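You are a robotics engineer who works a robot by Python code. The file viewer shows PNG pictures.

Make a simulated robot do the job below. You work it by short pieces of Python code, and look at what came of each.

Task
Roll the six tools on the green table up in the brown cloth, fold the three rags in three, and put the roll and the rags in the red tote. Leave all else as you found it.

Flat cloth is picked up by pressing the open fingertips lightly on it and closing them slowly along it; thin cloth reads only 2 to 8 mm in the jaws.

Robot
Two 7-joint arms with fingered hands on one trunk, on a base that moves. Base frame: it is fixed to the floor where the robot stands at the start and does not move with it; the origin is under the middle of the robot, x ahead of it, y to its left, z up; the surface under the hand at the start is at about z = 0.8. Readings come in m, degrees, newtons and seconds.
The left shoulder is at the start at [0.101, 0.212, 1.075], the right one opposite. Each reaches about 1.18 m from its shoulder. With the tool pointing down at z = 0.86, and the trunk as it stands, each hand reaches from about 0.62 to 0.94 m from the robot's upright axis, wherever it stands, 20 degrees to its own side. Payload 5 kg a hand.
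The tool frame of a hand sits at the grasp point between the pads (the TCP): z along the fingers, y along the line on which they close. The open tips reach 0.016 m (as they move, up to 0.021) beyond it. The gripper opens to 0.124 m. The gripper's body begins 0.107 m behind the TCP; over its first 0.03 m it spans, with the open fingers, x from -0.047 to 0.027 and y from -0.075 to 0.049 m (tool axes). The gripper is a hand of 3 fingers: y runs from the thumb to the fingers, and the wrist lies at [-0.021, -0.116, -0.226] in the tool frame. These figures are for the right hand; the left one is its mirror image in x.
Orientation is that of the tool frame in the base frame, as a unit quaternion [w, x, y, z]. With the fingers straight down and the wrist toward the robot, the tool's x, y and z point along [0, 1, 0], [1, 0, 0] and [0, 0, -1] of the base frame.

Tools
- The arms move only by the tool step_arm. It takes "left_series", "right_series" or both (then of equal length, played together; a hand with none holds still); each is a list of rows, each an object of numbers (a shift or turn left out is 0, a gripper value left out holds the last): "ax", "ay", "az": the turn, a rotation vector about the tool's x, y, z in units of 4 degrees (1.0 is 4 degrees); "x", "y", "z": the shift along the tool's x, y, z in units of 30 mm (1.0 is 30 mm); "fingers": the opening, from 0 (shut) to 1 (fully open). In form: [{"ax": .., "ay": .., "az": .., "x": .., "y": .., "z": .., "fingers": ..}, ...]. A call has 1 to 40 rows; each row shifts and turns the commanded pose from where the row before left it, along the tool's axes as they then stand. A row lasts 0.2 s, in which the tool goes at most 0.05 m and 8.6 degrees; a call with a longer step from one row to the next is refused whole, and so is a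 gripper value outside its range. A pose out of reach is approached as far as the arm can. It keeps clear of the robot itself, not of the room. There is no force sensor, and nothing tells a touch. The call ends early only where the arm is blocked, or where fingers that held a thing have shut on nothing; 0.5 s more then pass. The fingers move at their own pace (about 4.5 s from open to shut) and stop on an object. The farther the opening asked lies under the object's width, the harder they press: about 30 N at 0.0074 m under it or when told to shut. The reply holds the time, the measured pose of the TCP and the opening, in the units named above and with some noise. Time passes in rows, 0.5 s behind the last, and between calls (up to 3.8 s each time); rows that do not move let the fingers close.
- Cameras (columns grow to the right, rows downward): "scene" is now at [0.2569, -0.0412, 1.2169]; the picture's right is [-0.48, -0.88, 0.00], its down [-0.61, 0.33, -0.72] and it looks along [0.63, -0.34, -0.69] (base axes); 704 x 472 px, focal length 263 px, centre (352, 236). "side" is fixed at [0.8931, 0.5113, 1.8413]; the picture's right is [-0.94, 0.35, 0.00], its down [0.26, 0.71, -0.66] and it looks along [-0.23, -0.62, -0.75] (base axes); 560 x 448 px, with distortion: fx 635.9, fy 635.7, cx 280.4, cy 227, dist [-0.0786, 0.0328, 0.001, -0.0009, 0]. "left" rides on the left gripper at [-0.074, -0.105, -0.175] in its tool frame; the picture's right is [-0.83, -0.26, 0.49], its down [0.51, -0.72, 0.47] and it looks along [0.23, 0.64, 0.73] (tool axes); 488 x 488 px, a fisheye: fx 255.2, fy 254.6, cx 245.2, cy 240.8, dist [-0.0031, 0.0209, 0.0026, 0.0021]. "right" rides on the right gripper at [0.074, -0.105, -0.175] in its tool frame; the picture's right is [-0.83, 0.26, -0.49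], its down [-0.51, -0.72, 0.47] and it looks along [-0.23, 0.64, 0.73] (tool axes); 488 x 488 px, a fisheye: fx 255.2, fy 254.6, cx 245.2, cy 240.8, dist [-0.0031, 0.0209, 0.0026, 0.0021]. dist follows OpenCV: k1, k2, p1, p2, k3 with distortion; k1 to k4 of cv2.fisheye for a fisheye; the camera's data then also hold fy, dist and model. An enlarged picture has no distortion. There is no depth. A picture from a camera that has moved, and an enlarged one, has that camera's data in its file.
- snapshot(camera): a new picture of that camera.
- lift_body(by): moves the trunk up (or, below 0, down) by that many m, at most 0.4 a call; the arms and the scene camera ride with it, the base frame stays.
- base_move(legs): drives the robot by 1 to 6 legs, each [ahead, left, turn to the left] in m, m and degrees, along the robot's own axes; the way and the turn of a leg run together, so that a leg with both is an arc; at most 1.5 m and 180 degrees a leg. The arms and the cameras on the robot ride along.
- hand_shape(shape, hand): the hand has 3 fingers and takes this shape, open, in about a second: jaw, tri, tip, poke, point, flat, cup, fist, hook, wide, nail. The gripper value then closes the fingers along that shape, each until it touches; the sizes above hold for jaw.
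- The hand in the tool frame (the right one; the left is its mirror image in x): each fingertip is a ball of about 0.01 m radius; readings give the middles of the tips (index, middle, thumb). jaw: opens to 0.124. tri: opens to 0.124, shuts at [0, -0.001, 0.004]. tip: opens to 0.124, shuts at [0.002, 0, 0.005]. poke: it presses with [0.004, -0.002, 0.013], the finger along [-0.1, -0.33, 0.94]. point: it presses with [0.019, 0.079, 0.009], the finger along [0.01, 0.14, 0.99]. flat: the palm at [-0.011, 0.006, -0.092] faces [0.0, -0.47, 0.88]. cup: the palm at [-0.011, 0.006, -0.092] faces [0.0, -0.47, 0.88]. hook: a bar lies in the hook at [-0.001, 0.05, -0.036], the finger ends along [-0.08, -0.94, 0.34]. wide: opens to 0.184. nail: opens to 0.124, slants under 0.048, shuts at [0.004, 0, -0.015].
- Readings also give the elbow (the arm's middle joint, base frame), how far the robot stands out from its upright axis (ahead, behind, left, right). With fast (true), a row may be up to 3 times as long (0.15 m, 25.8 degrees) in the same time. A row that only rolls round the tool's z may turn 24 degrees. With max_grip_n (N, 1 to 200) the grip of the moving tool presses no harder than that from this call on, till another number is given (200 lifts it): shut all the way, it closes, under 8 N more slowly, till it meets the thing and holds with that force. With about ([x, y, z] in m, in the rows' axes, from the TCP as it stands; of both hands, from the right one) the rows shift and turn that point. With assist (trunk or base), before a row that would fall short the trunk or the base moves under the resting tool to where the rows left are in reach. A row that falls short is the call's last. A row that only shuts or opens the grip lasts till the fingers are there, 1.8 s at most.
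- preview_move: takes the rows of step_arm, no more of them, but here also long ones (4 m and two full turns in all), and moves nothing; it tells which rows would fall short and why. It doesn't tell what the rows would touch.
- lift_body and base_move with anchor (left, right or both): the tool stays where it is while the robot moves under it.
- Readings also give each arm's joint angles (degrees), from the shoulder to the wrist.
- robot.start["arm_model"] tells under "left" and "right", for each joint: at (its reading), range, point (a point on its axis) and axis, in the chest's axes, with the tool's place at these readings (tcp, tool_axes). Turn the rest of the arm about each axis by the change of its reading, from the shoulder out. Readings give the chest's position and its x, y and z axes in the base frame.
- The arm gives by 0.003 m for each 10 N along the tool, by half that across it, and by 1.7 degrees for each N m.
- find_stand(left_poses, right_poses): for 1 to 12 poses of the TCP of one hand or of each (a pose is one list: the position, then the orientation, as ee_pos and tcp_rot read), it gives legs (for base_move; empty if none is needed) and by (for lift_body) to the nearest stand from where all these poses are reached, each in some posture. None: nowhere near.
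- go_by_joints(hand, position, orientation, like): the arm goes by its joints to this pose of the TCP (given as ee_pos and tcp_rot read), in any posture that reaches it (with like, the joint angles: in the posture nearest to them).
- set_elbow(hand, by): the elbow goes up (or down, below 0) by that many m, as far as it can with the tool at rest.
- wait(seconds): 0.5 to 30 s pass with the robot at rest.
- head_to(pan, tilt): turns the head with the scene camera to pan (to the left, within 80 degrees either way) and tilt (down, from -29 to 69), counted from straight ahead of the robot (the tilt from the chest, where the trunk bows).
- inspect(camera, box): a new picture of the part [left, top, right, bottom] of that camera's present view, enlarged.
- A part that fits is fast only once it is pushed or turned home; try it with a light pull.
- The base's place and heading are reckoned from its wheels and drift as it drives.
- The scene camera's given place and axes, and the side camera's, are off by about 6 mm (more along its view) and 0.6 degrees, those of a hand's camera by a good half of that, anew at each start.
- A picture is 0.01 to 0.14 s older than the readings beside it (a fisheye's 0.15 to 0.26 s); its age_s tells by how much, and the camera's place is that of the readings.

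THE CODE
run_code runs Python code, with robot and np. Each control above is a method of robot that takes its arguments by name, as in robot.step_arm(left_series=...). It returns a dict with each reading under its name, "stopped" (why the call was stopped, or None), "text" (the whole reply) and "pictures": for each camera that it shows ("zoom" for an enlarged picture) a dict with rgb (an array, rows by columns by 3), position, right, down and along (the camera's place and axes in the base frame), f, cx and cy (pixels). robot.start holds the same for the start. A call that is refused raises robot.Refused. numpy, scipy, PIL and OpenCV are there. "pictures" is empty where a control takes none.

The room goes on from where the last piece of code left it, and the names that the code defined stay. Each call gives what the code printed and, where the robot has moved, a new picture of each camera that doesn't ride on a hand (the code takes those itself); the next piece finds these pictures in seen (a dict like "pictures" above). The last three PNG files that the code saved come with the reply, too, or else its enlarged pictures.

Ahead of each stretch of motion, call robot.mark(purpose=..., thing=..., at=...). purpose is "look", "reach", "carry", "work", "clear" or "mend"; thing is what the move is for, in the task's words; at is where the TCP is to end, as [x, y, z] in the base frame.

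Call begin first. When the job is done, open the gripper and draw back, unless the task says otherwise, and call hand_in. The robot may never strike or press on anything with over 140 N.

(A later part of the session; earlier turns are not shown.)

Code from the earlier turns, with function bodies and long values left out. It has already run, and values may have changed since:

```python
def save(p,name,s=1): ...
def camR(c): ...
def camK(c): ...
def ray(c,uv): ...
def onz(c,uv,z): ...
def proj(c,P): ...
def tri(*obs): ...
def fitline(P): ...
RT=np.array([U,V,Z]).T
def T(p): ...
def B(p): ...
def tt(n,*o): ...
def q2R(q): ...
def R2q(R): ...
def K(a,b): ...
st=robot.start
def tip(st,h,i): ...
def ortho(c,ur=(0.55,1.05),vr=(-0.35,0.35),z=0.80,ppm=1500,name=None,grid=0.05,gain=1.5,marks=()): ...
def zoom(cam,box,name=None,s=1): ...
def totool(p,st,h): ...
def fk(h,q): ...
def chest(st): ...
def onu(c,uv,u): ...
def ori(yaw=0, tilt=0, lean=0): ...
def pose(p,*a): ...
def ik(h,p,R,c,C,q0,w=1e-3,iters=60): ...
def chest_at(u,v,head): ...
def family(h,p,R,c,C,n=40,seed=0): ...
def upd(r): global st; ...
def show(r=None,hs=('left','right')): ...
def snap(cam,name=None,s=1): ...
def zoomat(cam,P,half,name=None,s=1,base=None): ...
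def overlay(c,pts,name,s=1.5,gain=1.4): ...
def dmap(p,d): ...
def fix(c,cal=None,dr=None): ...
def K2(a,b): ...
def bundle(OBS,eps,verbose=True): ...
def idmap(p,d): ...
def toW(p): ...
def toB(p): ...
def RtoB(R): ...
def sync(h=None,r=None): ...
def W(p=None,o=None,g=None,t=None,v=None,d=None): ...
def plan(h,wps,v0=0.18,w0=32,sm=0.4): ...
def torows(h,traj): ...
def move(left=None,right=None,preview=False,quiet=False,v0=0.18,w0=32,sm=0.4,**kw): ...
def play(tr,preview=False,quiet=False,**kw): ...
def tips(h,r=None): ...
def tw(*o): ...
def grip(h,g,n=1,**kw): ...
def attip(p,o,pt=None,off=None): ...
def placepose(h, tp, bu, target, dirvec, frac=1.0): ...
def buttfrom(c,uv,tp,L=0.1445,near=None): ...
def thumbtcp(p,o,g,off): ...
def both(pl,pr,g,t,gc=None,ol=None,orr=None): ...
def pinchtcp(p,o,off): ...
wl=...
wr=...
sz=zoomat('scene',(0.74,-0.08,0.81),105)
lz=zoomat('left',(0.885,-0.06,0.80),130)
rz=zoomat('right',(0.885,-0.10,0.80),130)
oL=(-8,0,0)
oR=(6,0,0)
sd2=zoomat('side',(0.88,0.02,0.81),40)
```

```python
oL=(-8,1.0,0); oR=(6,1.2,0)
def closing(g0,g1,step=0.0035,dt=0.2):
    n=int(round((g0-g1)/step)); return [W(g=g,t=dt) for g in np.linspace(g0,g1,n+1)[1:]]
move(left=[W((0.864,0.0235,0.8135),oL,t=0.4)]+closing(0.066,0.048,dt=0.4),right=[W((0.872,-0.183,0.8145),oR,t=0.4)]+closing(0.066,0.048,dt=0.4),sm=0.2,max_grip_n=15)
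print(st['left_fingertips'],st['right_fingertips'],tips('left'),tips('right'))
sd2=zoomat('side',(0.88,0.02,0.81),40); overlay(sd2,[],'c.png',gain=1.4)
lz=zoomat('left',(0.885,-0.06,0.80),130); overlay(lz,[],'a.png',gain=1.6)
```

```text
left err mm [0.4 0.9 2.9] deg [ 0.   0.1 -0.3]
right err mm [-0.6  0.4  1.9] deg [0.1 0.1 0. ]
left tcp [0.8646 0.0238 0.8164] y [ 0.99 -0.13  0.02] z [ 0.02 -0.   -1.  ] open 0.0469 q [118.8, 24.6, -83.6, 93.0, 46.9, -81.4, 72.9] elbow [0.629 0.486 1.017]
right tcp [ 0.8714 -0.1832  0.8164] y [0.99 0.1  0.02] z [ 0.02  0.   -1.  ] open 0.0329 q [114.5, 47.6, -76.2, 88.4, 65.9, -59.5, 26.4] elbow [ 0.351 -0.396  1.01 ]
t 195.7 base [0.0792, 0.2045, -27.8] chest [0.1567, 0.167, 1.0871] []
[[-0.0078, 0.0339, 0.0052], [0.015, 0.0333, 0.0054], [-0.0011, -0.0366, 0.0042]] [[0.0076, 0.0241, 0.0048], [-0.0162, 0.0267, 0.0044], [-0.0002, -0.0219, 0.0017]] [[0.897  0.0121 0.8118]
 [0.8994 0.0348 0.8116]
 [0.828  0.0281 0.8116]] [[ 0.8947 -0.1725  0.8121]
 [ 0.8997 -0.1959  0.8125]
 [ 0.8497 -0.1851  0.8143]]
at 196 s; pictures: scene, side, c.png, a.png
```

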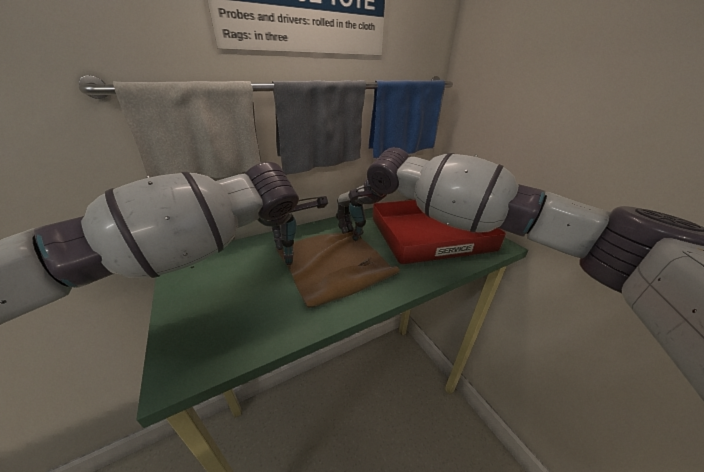

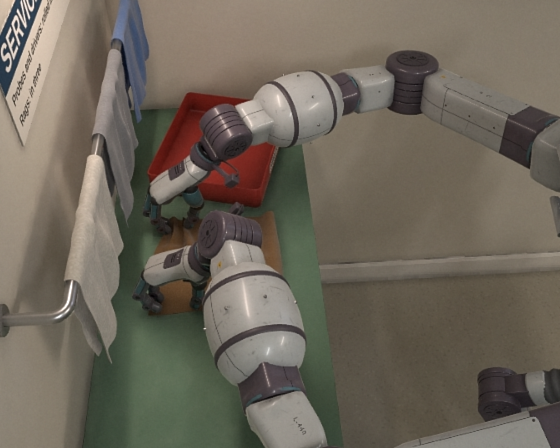

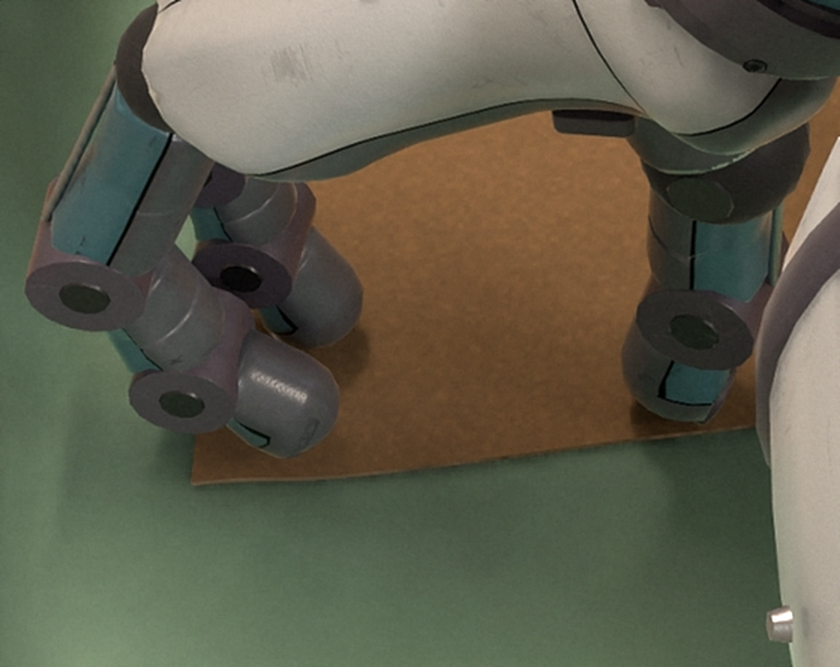

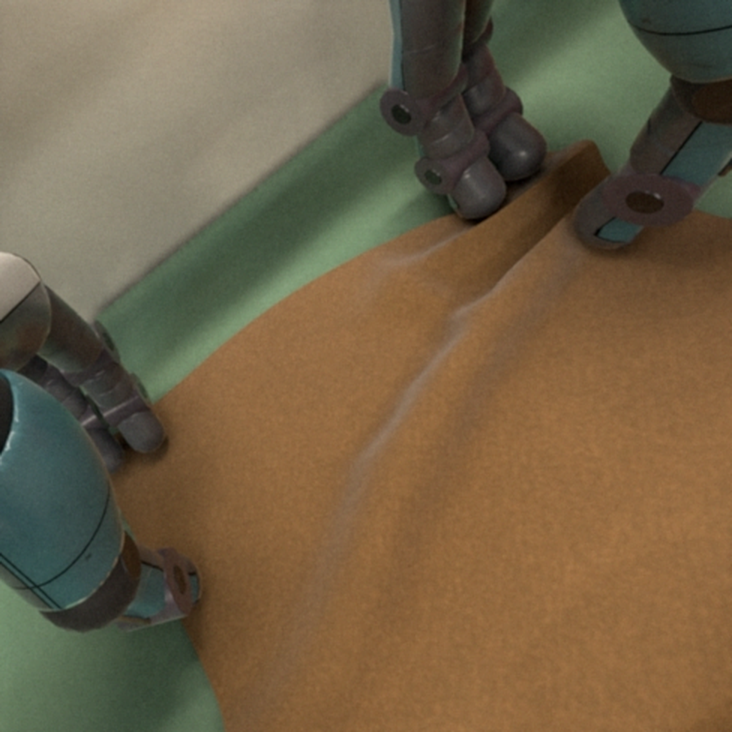

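```python
sz=zoomat('scene',(0.78,-0.08,0.81),100); overlay(sz,[],'a.png',gain=1.8)
sd2=zoomat('side',(0.88,-0.18,0.81),45); overlay(sd2,[],'b.png',gain=1.4)
sd3=zoomat('side',(0.79,-0.08,0.81),130); ortho(sd3,(0.60,1.0),(-0.28,0.12),z=0.80,name='c.png',gain=1.2,ppm=2000)
```

```text
at 196 s; pictures: a.png, b.png, c.png
```

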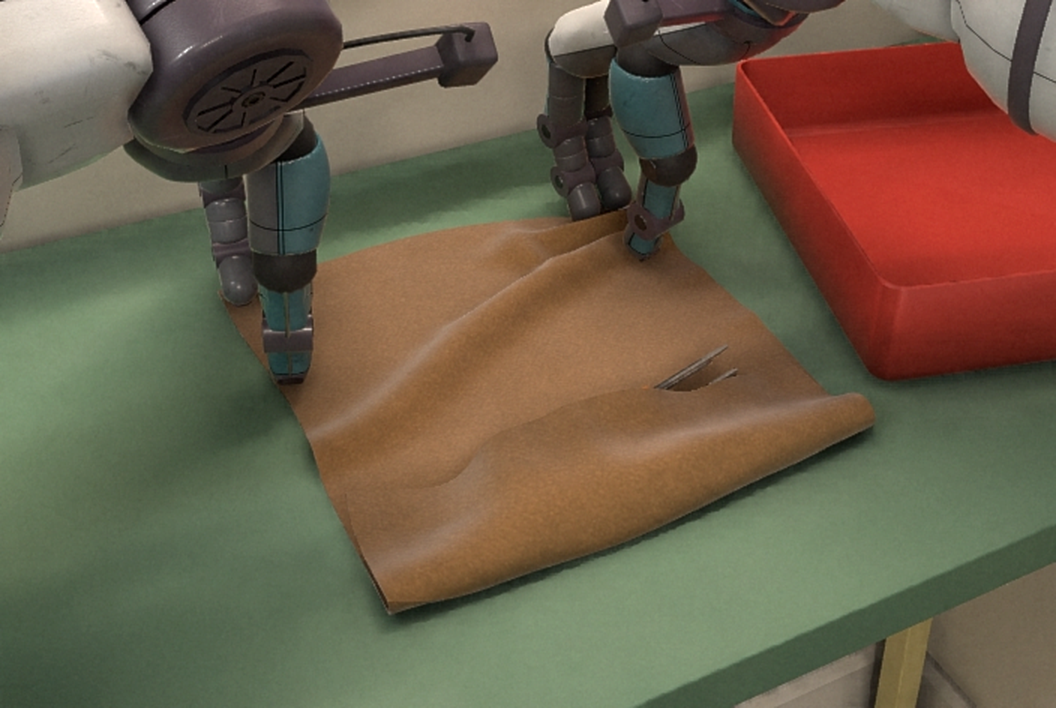

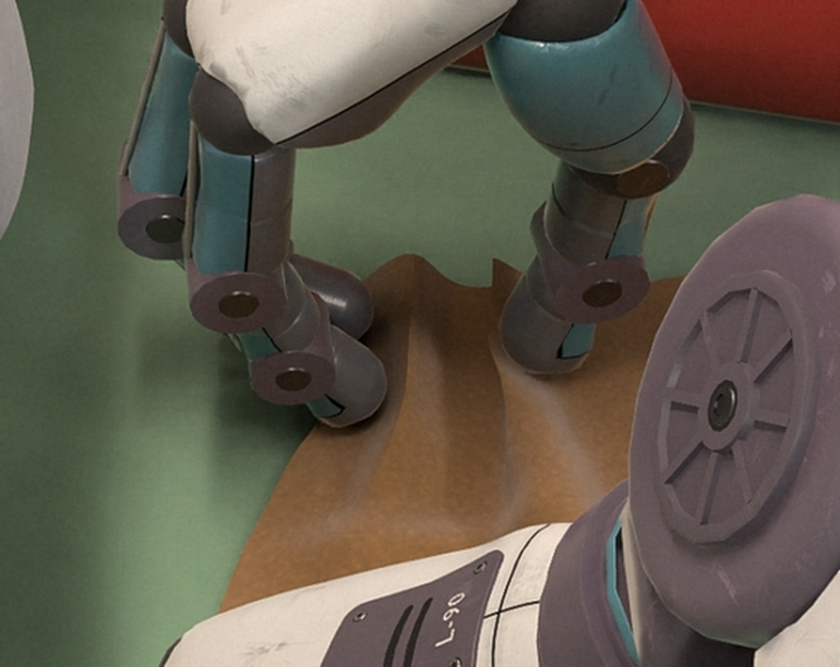

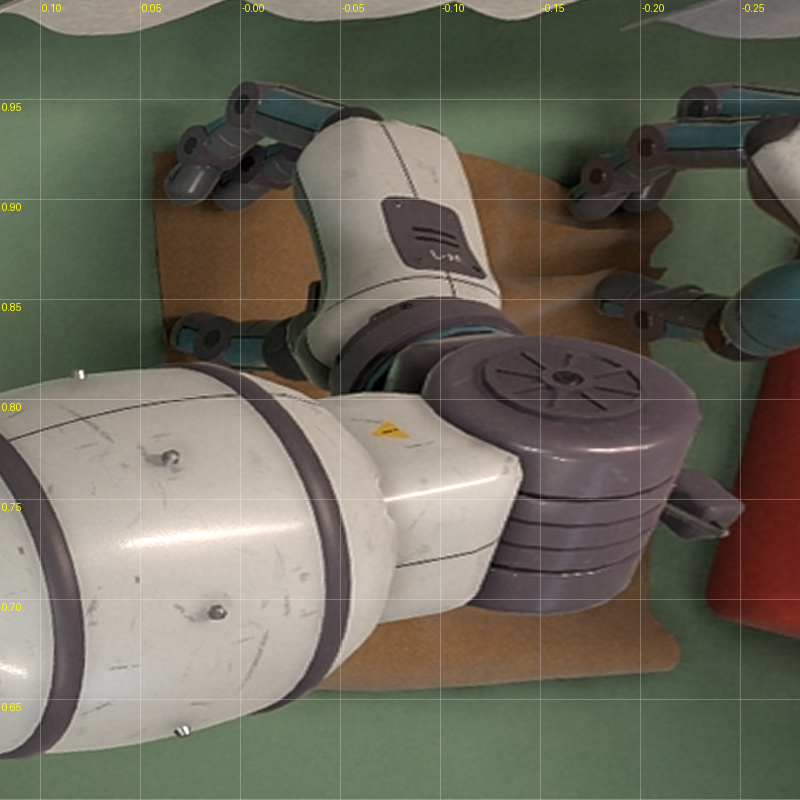

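```python
lz=snap('left'); ortho(lz,(0.62,0.95),(-0.26,0.08),z=0.81,name='a.png',gain=1.6,ppm=2400)
rz=snap('right'); ortho(rz,(0.62,0.95),(-0.26,0.08),z=0.81,name='b.png',gain=1.6,ppm=2400)
sz2=zoomat('scene',(0.69,-0.15,0.81),40); overlay(sz2,[],'c.png',gain=2)
```

```text
at 196 s; pictures: a.png, b.png, c.png
```

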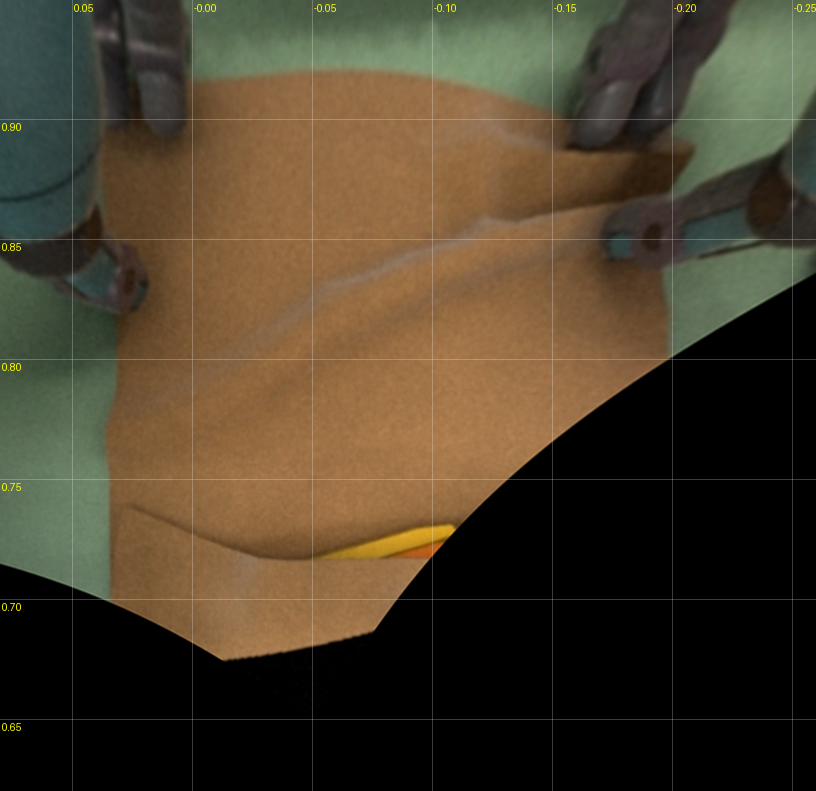

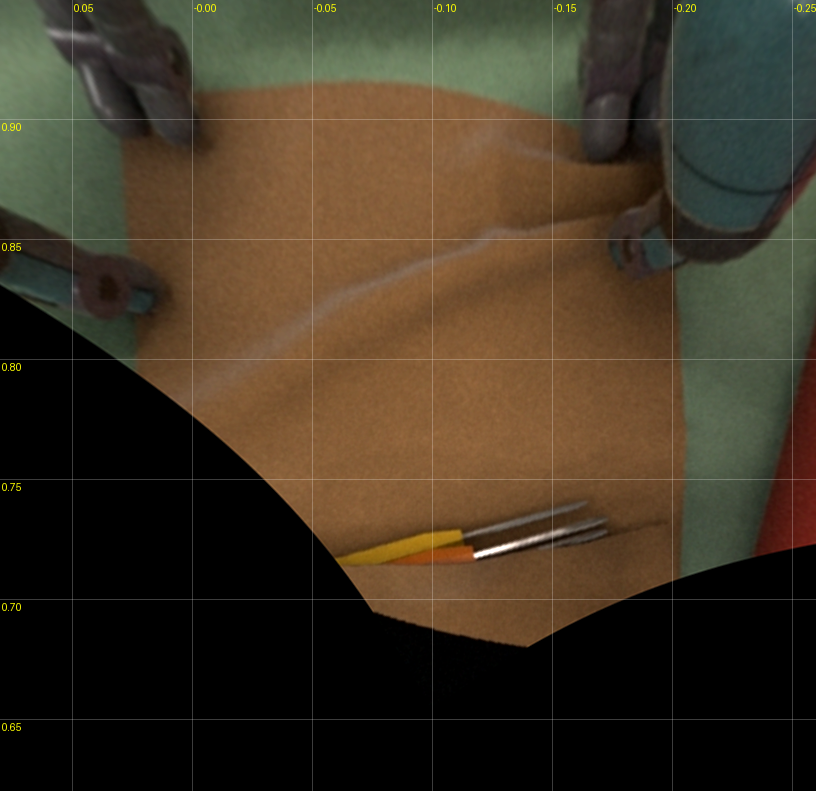

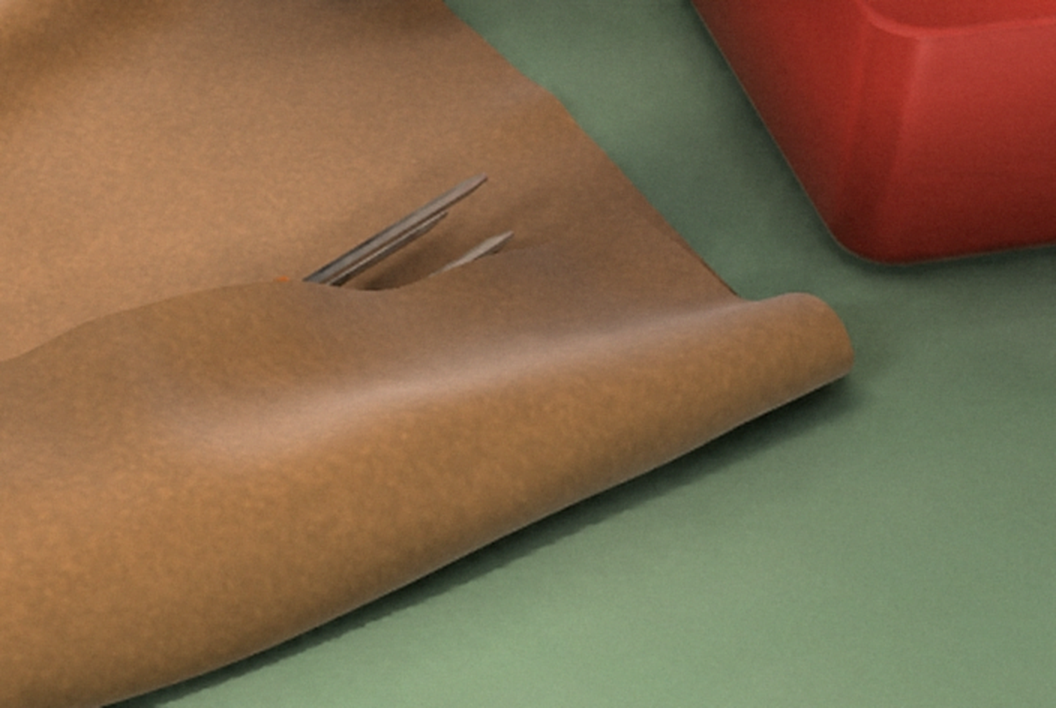

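```python
move(left=[W((0.866,0.022,0.827),t=0.4),W((0.887,0.019,0.827),g=0.05,t=0.5),W((0.887,0.019,0.8135),t=0.6)],right=[W(t=0.2),W((0.861,-0.184,0.8155),g=0.0,t=0.8),W(t=0.5)],sm=0.2,max_grip_n=12)
print(st['left_fingertips'],st['right_fingertips'],tips('left'))
wl=[W((0.887-(0.05-g)/2,0.019+(0.05-g)*0.07,0.8135),g=g,t=0.2) for g in (0.046,0.042,0.038,0.034,0.030)]
move(left=wl,sm=0.2)
print(st['left_fingertips'],tips('left'))
sd2=zoomat('side',(0.88,0.02,0.81),40); overlay(sd2,[],'a.png',gain=1.4)
lz=zoomat('left',(0.885,-0.06,0.80),130); overlay(lz,[],'b.png',gain=1.6)
```

```text
left err mm [-0.1  0.2  3.2] deg [ 0.   0.1 -0.3]
right err mm [-1.2 -0.2  0.3] deg [0.1 0.1 0.2]
left tcp [0.8872 0.0186 0.8167] y [ 0.99 -0.13  0.02] z [ 0.02 -0.   -1.  ] open 0.0486 q [119.0, 23.2, -83.6, 88.8, 47.3, -79.5, 70.7] elbow [0.632 0.475 1.02 ]
right tcp [ 0.8598 -0.1848  0.8158] y [0.99 0.1  0.02] z [ 0.02  0.   -1.  ] open 0.0105 q [114.0, 49.0, -76.1, 90.6, 65.3, -59.6, 27.3] elbow [ 0.34  -0.402  1.01 ]
t 198.1 base [0.0792, 0.2045, -27.8] chest [0.1565, 0.1665, 1.0878] []
[[-0.0089, 0.0352, 0.0048], [0.0144, 0.0349, 0.005], [0.0, -0.0357, 0.0041]] [[0.0078, 0.0106, 0.0037], [-0.0158, 0.0112, 0.0031], [0.001, -0.0082, 0.0009]] [[0.9207 0.0057 0.8125]
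 [0.9235 0.0288 0.8123]
 [0.8516 0.024  0.812 ]]
left err mm [0.8 0.5 2.5] deg [-0.1  0.1 -0.3]
left tcp [0.8781 0.0203 0.816 ] y [ 0.99 -0.13  0.02] z [ 0.02 -0.   -1.  ] open 0.0301 q [118.8, 23.8, -83.5, 90.6, 46.9, -80.3, 71.6] elbow [0.63  0.48  1.018]
t 199.8 base [0.0792, 0.2045, -27.8] chest [0.1565, 0.1665, 1.0878] []
[[-0.0083, 0.0244, 0.0048], [0.0145, 0.0247, 0.0041], [-0.0002, -0.0244, 0.003]] [[0.901  0.0094 0.8117]
 [0.9043 0.0319 0.8124]
 [0.8537 0.0239 0.8125]]
at 200 s; pictures: scene, side, a.png, b.png
```

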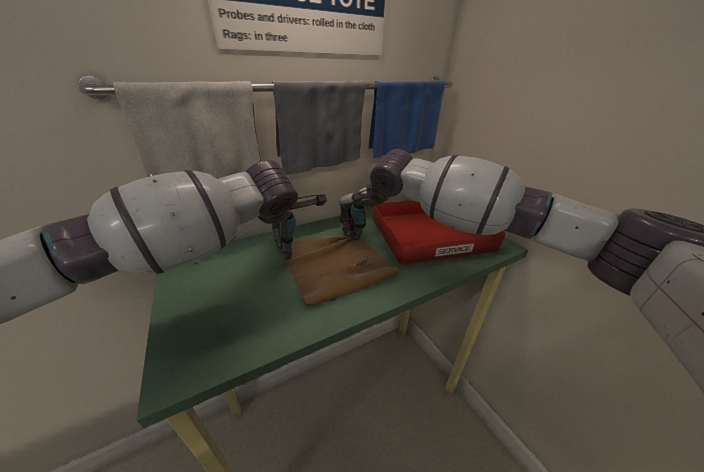

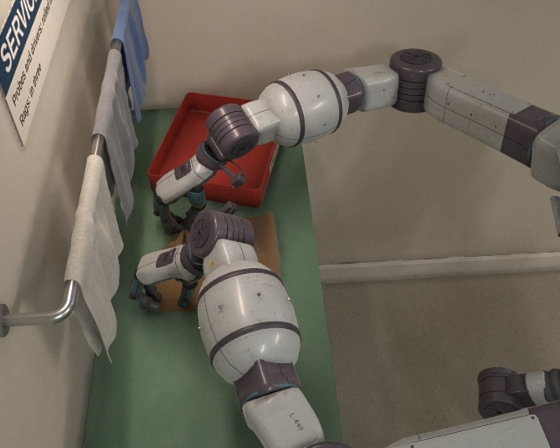

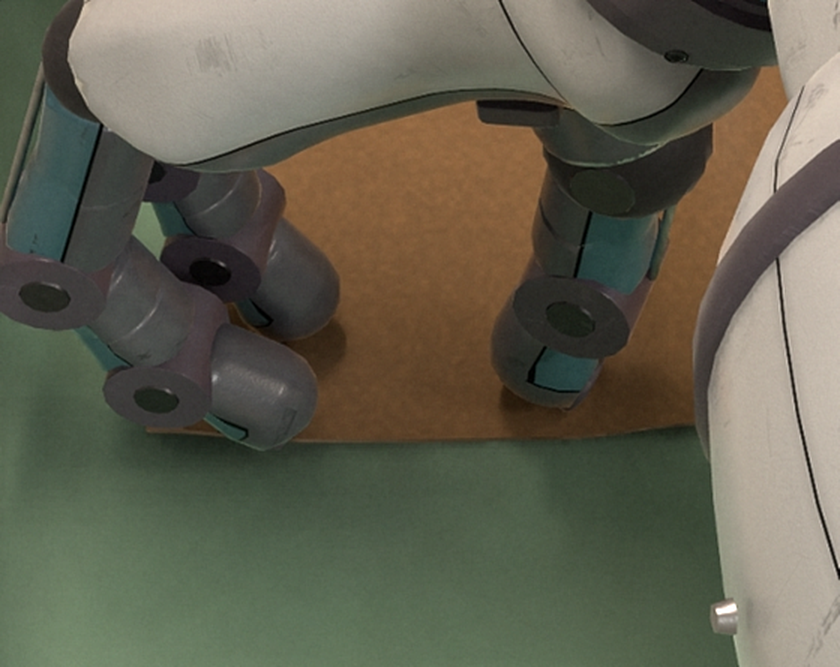

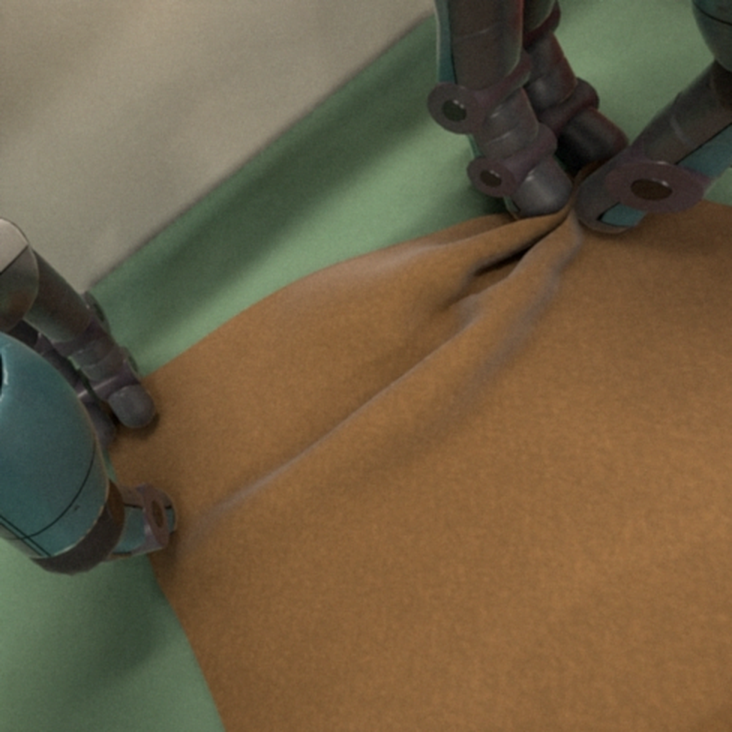

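```python
oL=(-8,0.5,0)
move(left=[W((0.876,0.019,0.829),t=0.4),W((0.857,0.010,0.83),oL,g=0.098,t=2.4)],sm=0.2)
print(st['left_fingertips'],tips('left'))
sd3=zoomat('side',(0.85,0.0,0.81),60); ortho(sd3,(0.72,0.97),(-0.10,0.10),z=0.80,name='a.png',gain=1.3,ppm=3000,grid=0.02)
sz=zoomat('scene',(0.78,-0.08,0.81),100); overlay(sz,[(p[0]+0.004,p[1],0.80) for p in tips('left')],'b.png',gain=1.8)
```

```text
left err mm [-0.3 -0.2  1.4] deg [-0.  -0.2 -0.3]
left tcp [0.857  0.0092 0.8314] y [ 0.99 -0.13  0.01] z [ 0.01 -0.   -1.  ] open 0.0966 q [119.9, 23.2, -83.2, 92.8, 48.1, -82.8, 73.4] elbow [0.633 0.475 1.025]
t 203.4 base [0.0792, 0.2045, -27.8] chest [0.157, 0.1664, 1.0869] []
[[-0.0091, 0.0586, 0.0052], [0.0163, 0.0582, 0.0051], [0.0001, -0.0602, 0.0031]] [[ 0.9136 -0.0071  0.8268]
 [ 0.9166  0.0181  0.8268]
 [ 0.7971  0.0179  0.8277]]
at 203 s; pictures: scene, side, a.png, b.png
```

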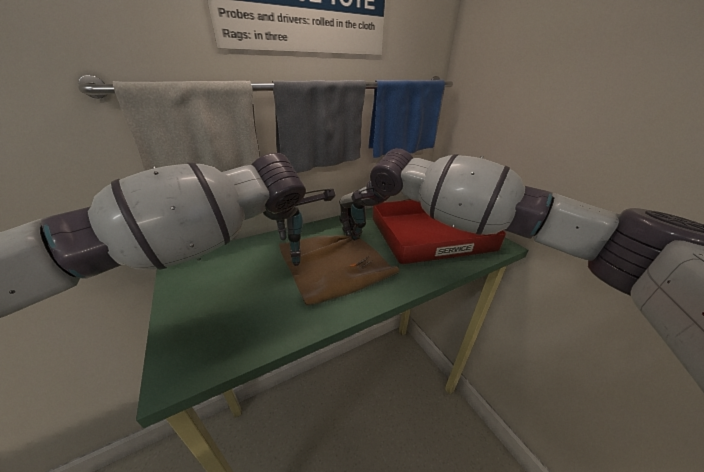

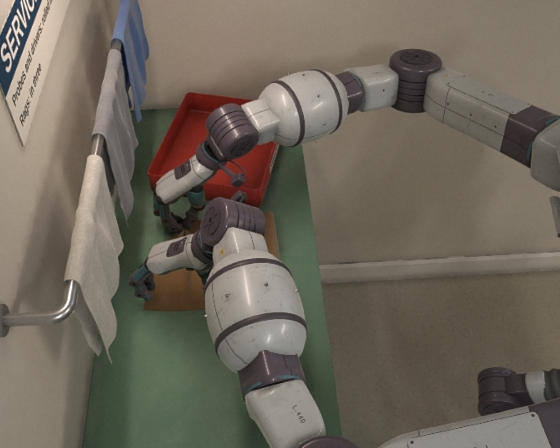

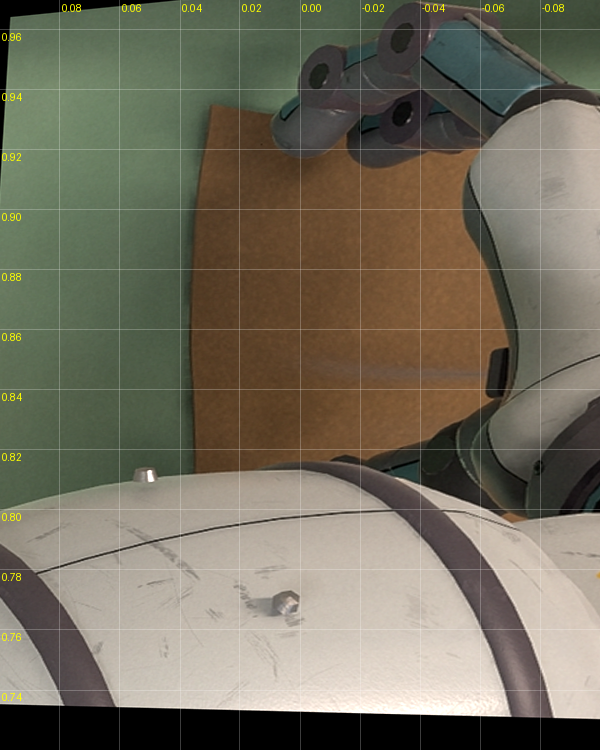

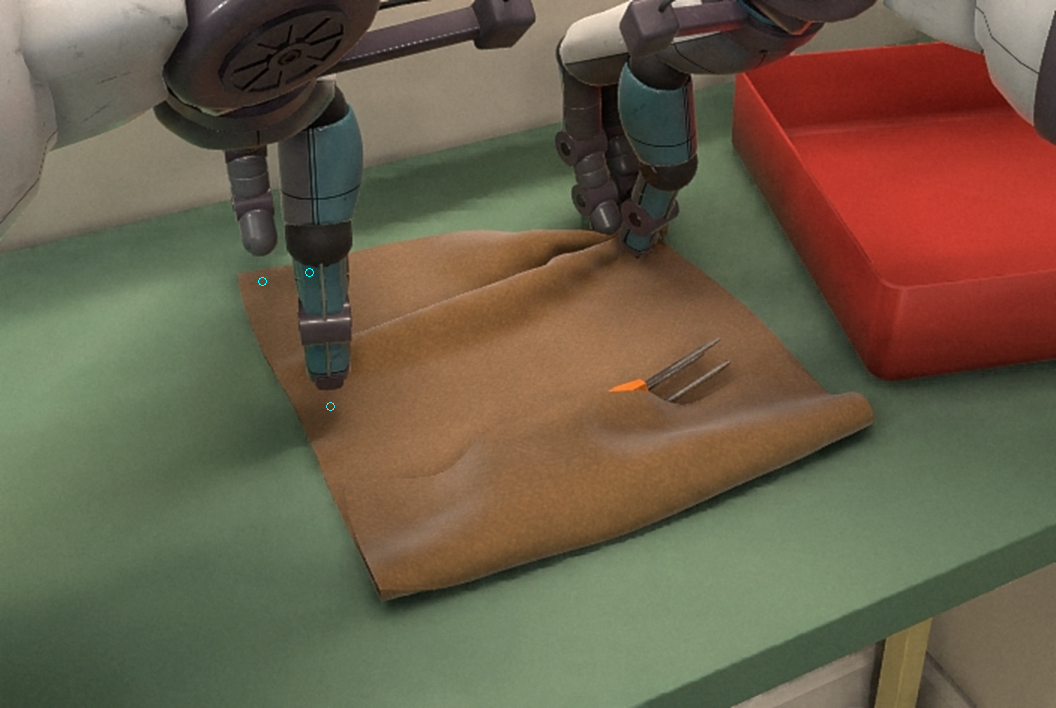

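```python
g0=0.098; u0=0.862
wl=[W((u0,0.010,0.8135),t=0.7)]+[W((u0-(g0-g)/2,0.010+(g0-g)*0.07,0.8135),g=g,t=0.2) for g in np.arange(0.094,0.057,-0.004)]
move(left=wl,sm=0.2,max_grip_n=12)
print(st['left_fingertips'],tips('left'))
sd2=zoomat('side',(0.87,0.02,0.81),45); overlay(sd2,[],'a.png',gain=1.4)
lz=zoomat('left',(0.86,-0.06,0.80),130); overlay(lz,[],'b.png',gain=1.6)
```

```text
left err mm [-0.2 -0.1  1.9] deg [-0.  -0.2 -0.3]
left tcp [0.8421 0.0122 0.8154] y [ 0.99 -0.13  0.01] z [ 0.01 -0.   -1.  ] open 0.0588 q [118.3, 23.9, -83.2, 95.2, 46.7, -83.4, 74.8] elbow [0.63  0.481 1.013]
t 206.6 base [0.0792, 0.2045, -27.8] chest [0.1569, 0.1666, 1.0869] []
[[-0.0078, 0.0393, 0.0054], [0.0154, 0.0388, 0.0053], [0.0014, -0.0416, 0.0033]] [[ 0.8798 -0.0003  0.8104]
 [ 0.8824  0.0228  0.8104]
 [ 0.8008  0.0196  0.8117]]
at 207 s; pictures: scene, side, a.png, b.png
```

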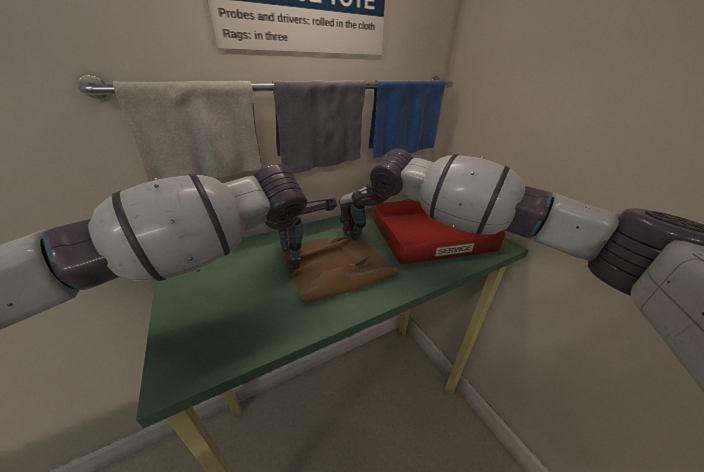

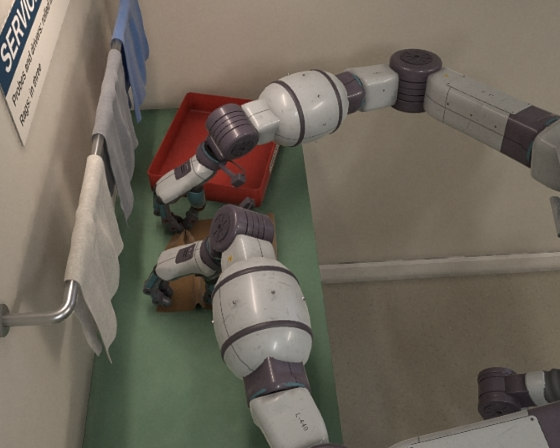

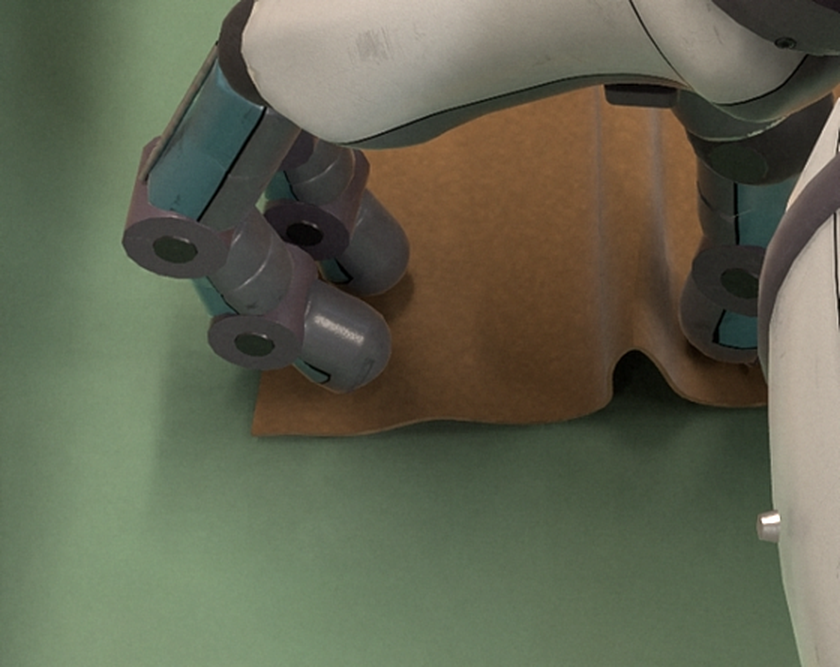

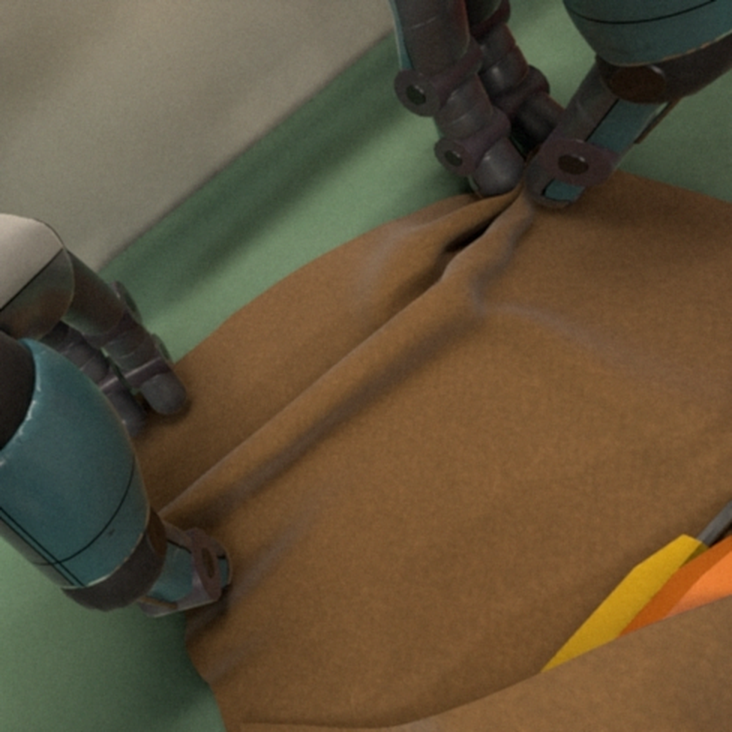

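```python
def fingertcp(p,o,g):
    # told TCP that puts the middle of the two finger balls at p (told, table frame)
    R=RT.T@ori(*o); return np.array(p)-R@np.array([0,g/2+0.0098,0.0052])
pf=tips('left')[:2].mean(0); pf[2]=0.8088; print(pf)
wl=[]
for i,g in enumerate([0.059,0.055,0.051,0.047,0.043,0.039,0.035,0.031,0.027,0.023]):
    dist=g+0.021; tl=-np.degrees(0.003/dist)
    wl.append(W(fingertcp(pf+[0.012*i/9,0,0],(-8,tl,0),g),(-8,tl,0),g=g,t=0.5 if i==0 else 0.2))
move(left=wl,sm=0.2,max_grip_n=12)
print(st['left_fingertips'],tips('left'))
sd2=zoomat('side',(0.87,0.02,0.81),45); overlay(sd2,[],'a.png',gain=1.4)
lz=zoomat('left',(0.86,-0.06,0.80),130); overlay(lz,[],'b.png',gain=1.6)
```

```text
[0.8811 0.0112 0.8088]
left err mm [0.3 0.3 0.9] deg [-0.3 -0.1 -0.2]
left tcp [0.873  0.0139 0.8163] y [ 0.99 -0.14 -0.06] z [-0.06  0.01 -1.  ] open 0.0203 q [119.0, 22.3, -82.3, 87.7, 51.7, -81.8, 68.9] elbow [0.633 0.467 1.018]
t 210.2 base [0.0792, 0.2045, -27.8] chest [0.1571, 0.1665, 1.0865] []
[[-0.0076, 0.0172, 0.0034], [0.0146, 0.0224, 0.004], [0.0008, -0.0157, 0.0029]] [[0.8885 0.0046 0.8118]
 [0.8966 0.0259 0.8109]
 [0.8572 0.0174 0.8144]]
at 210 s; pictures: scene, side, a.png, b.png
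```

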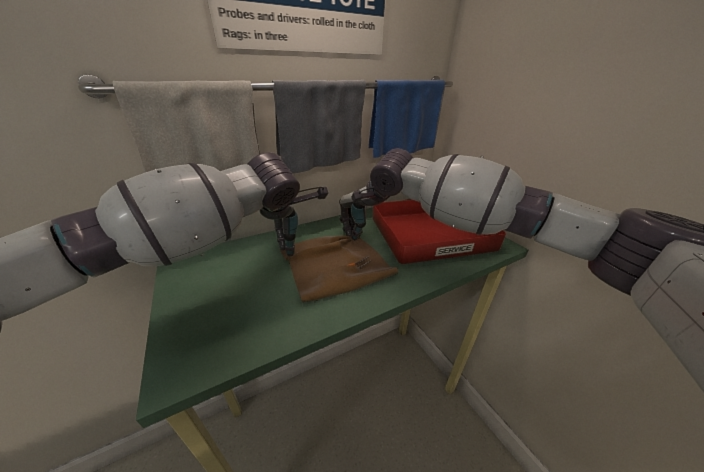

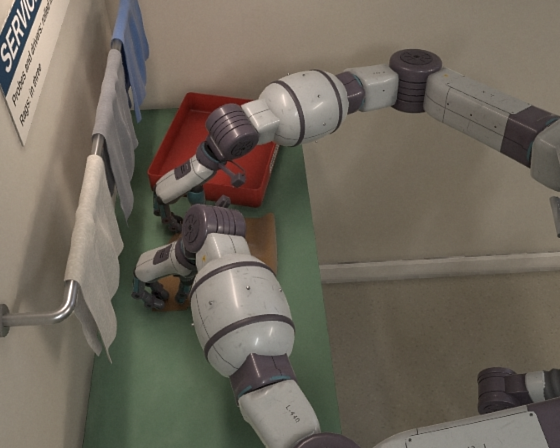

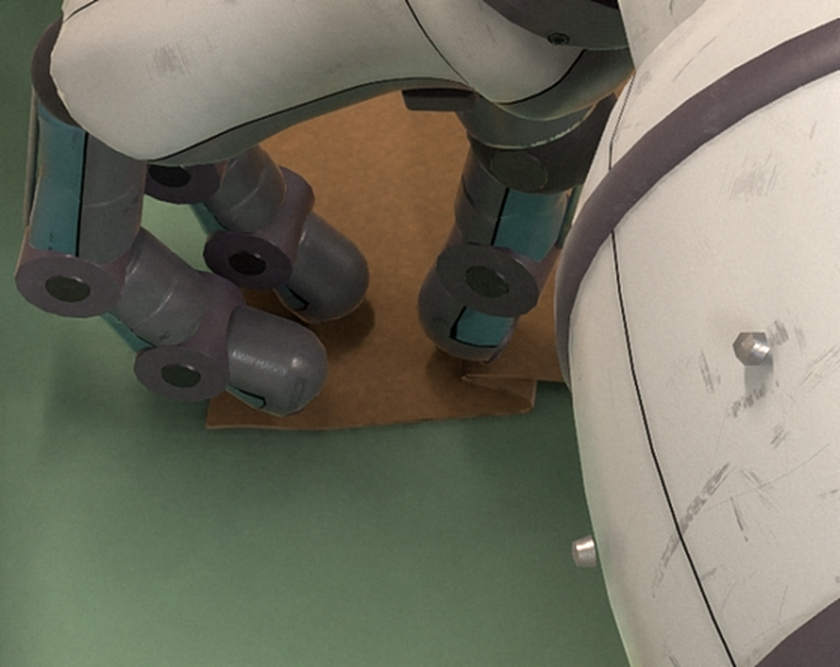

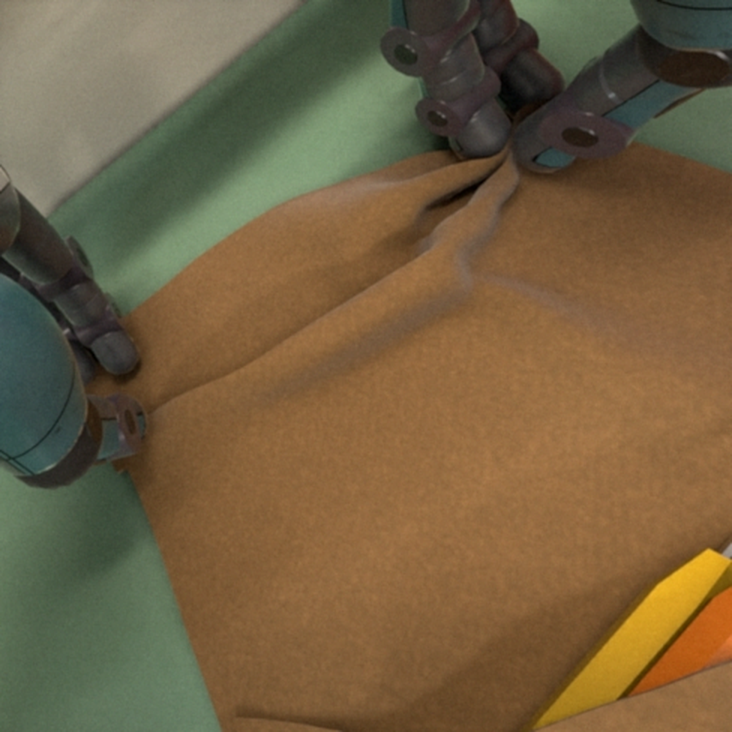

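```python
sz=zoomat('scene',(0.78,-0.08,0.81),90); overlay(sz,[],'a.png',gain=1.8)
lz=snap('left'); ortho(lz,(0.66,0.96),(-0.26,0.08),z=0.805,name='b.png',gain=1.6,ppm=2400)
sd2=zoomat('side',(0.86,-0.18,0.81),40); overlay(sd2,[],'c.png',gain=1.4)
```

```text
at 210 s; pictures: a.png, b.png, c.png
```

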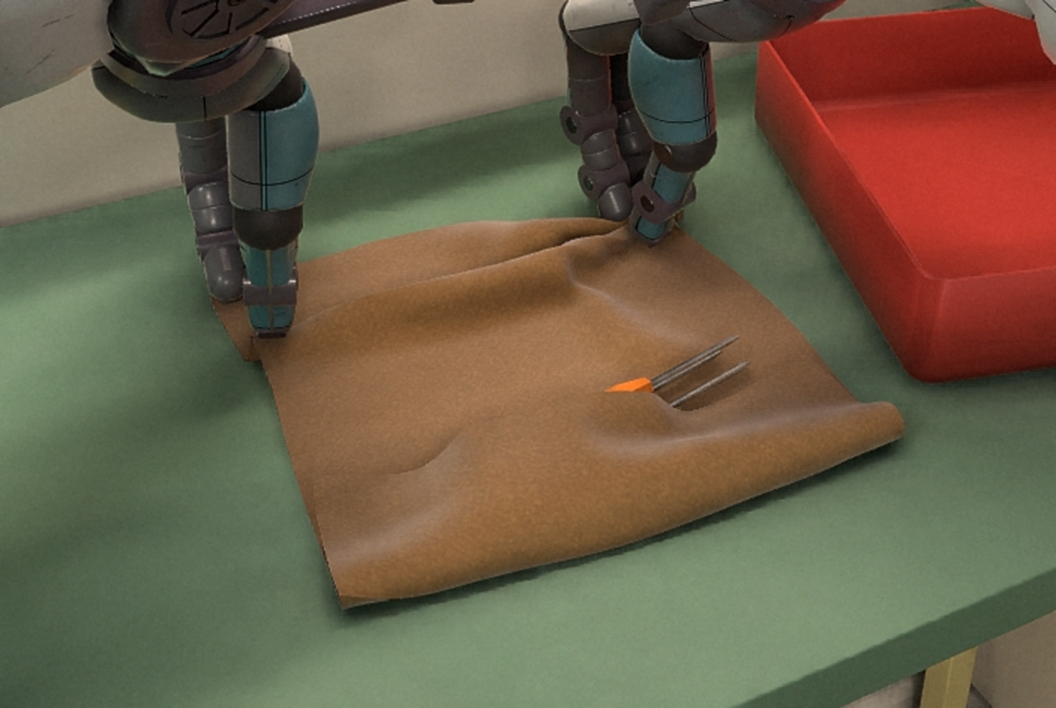

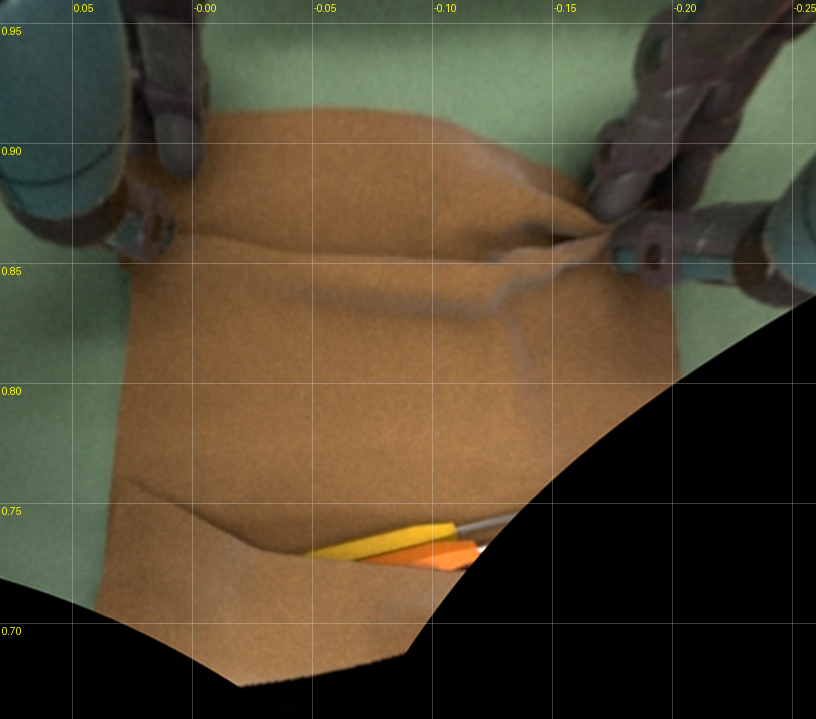

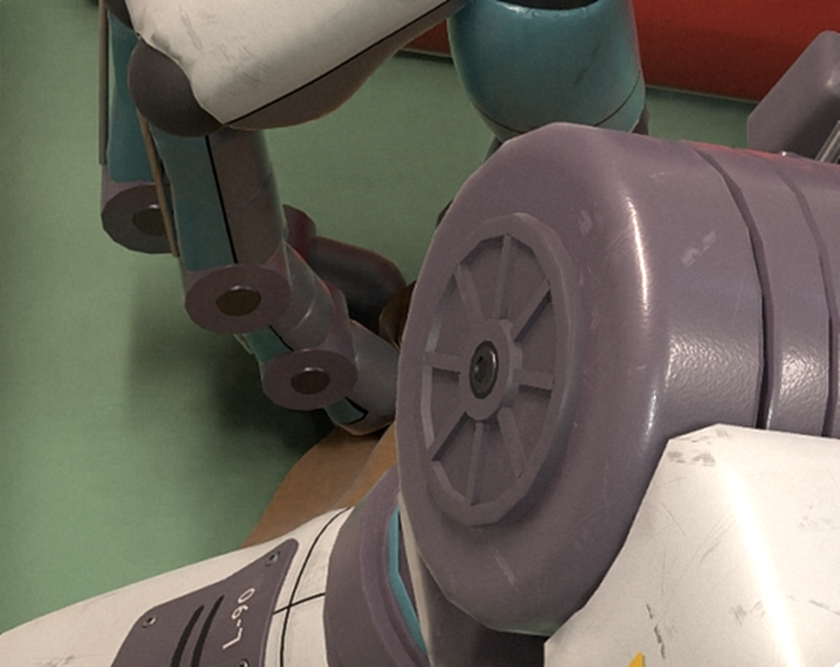

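```python
pf=tips('left')[:2].mean(0); pf[2]=0.8092; print(pf)
wl=[W(fingertcp(pf,(-8,-10,0),0.021),(-8,-10,0),t=0.6)]
gs=np.linspace(0.021,0.076,12)[1:]
for i,g in enumerate(gs):
    tl=-np.degrees(0.008/(g+0.021))
    wl.append(W(fingertcp(pf+[0.026*(i+1)/len(gs),0,0],(-8,tl,0),g),(-8,tl,0),g=g,t=0.2))
move(left=wl,sm=0.2,max_grip_n=12)
print(st['left_fingertips'],tips('left'))
sd2=zoomat('side',(0.87,0.02,0.81),45); overlay(sd2,[],'a.png',gain=1.4)
lz=zoomat('left',(0.86,-0.06,0.80),130); overlay(lz,[],'b.png',gain=1.6)
```

```text
[0.8926 0.0152 0.8092]
left err mm [ 0.5 -0.2  1. ] deg [-0.1 -0.  -0.1]
left tcp [0.8726 0.0211 0.8193] y [ 0.99 -0.14 -0.08] z [-0.08  0.01 -1.  ] open 0.0759 q [119.4, 22.8, -82.3, 87.6, 53.2, -82.0, 68.1] elbow [0.633 0.472 1.022]
t 213.7 base [0.0792, 0.2045, -27.8] chest [0.157, 0.1669, 1.0876] []
[[-0.0089, 0.0511, 0.0043], [0.0162, 0.0465, 0.0046], [0.0002, -0.0488, 0.004]] [[0.9211 0.0058 0.8109]
 [0.92   0.0313 0.8109]
 [0.8238 0.0286 0.8193]]
at 214 s; pictures: scene, side, a.png, b.png
```

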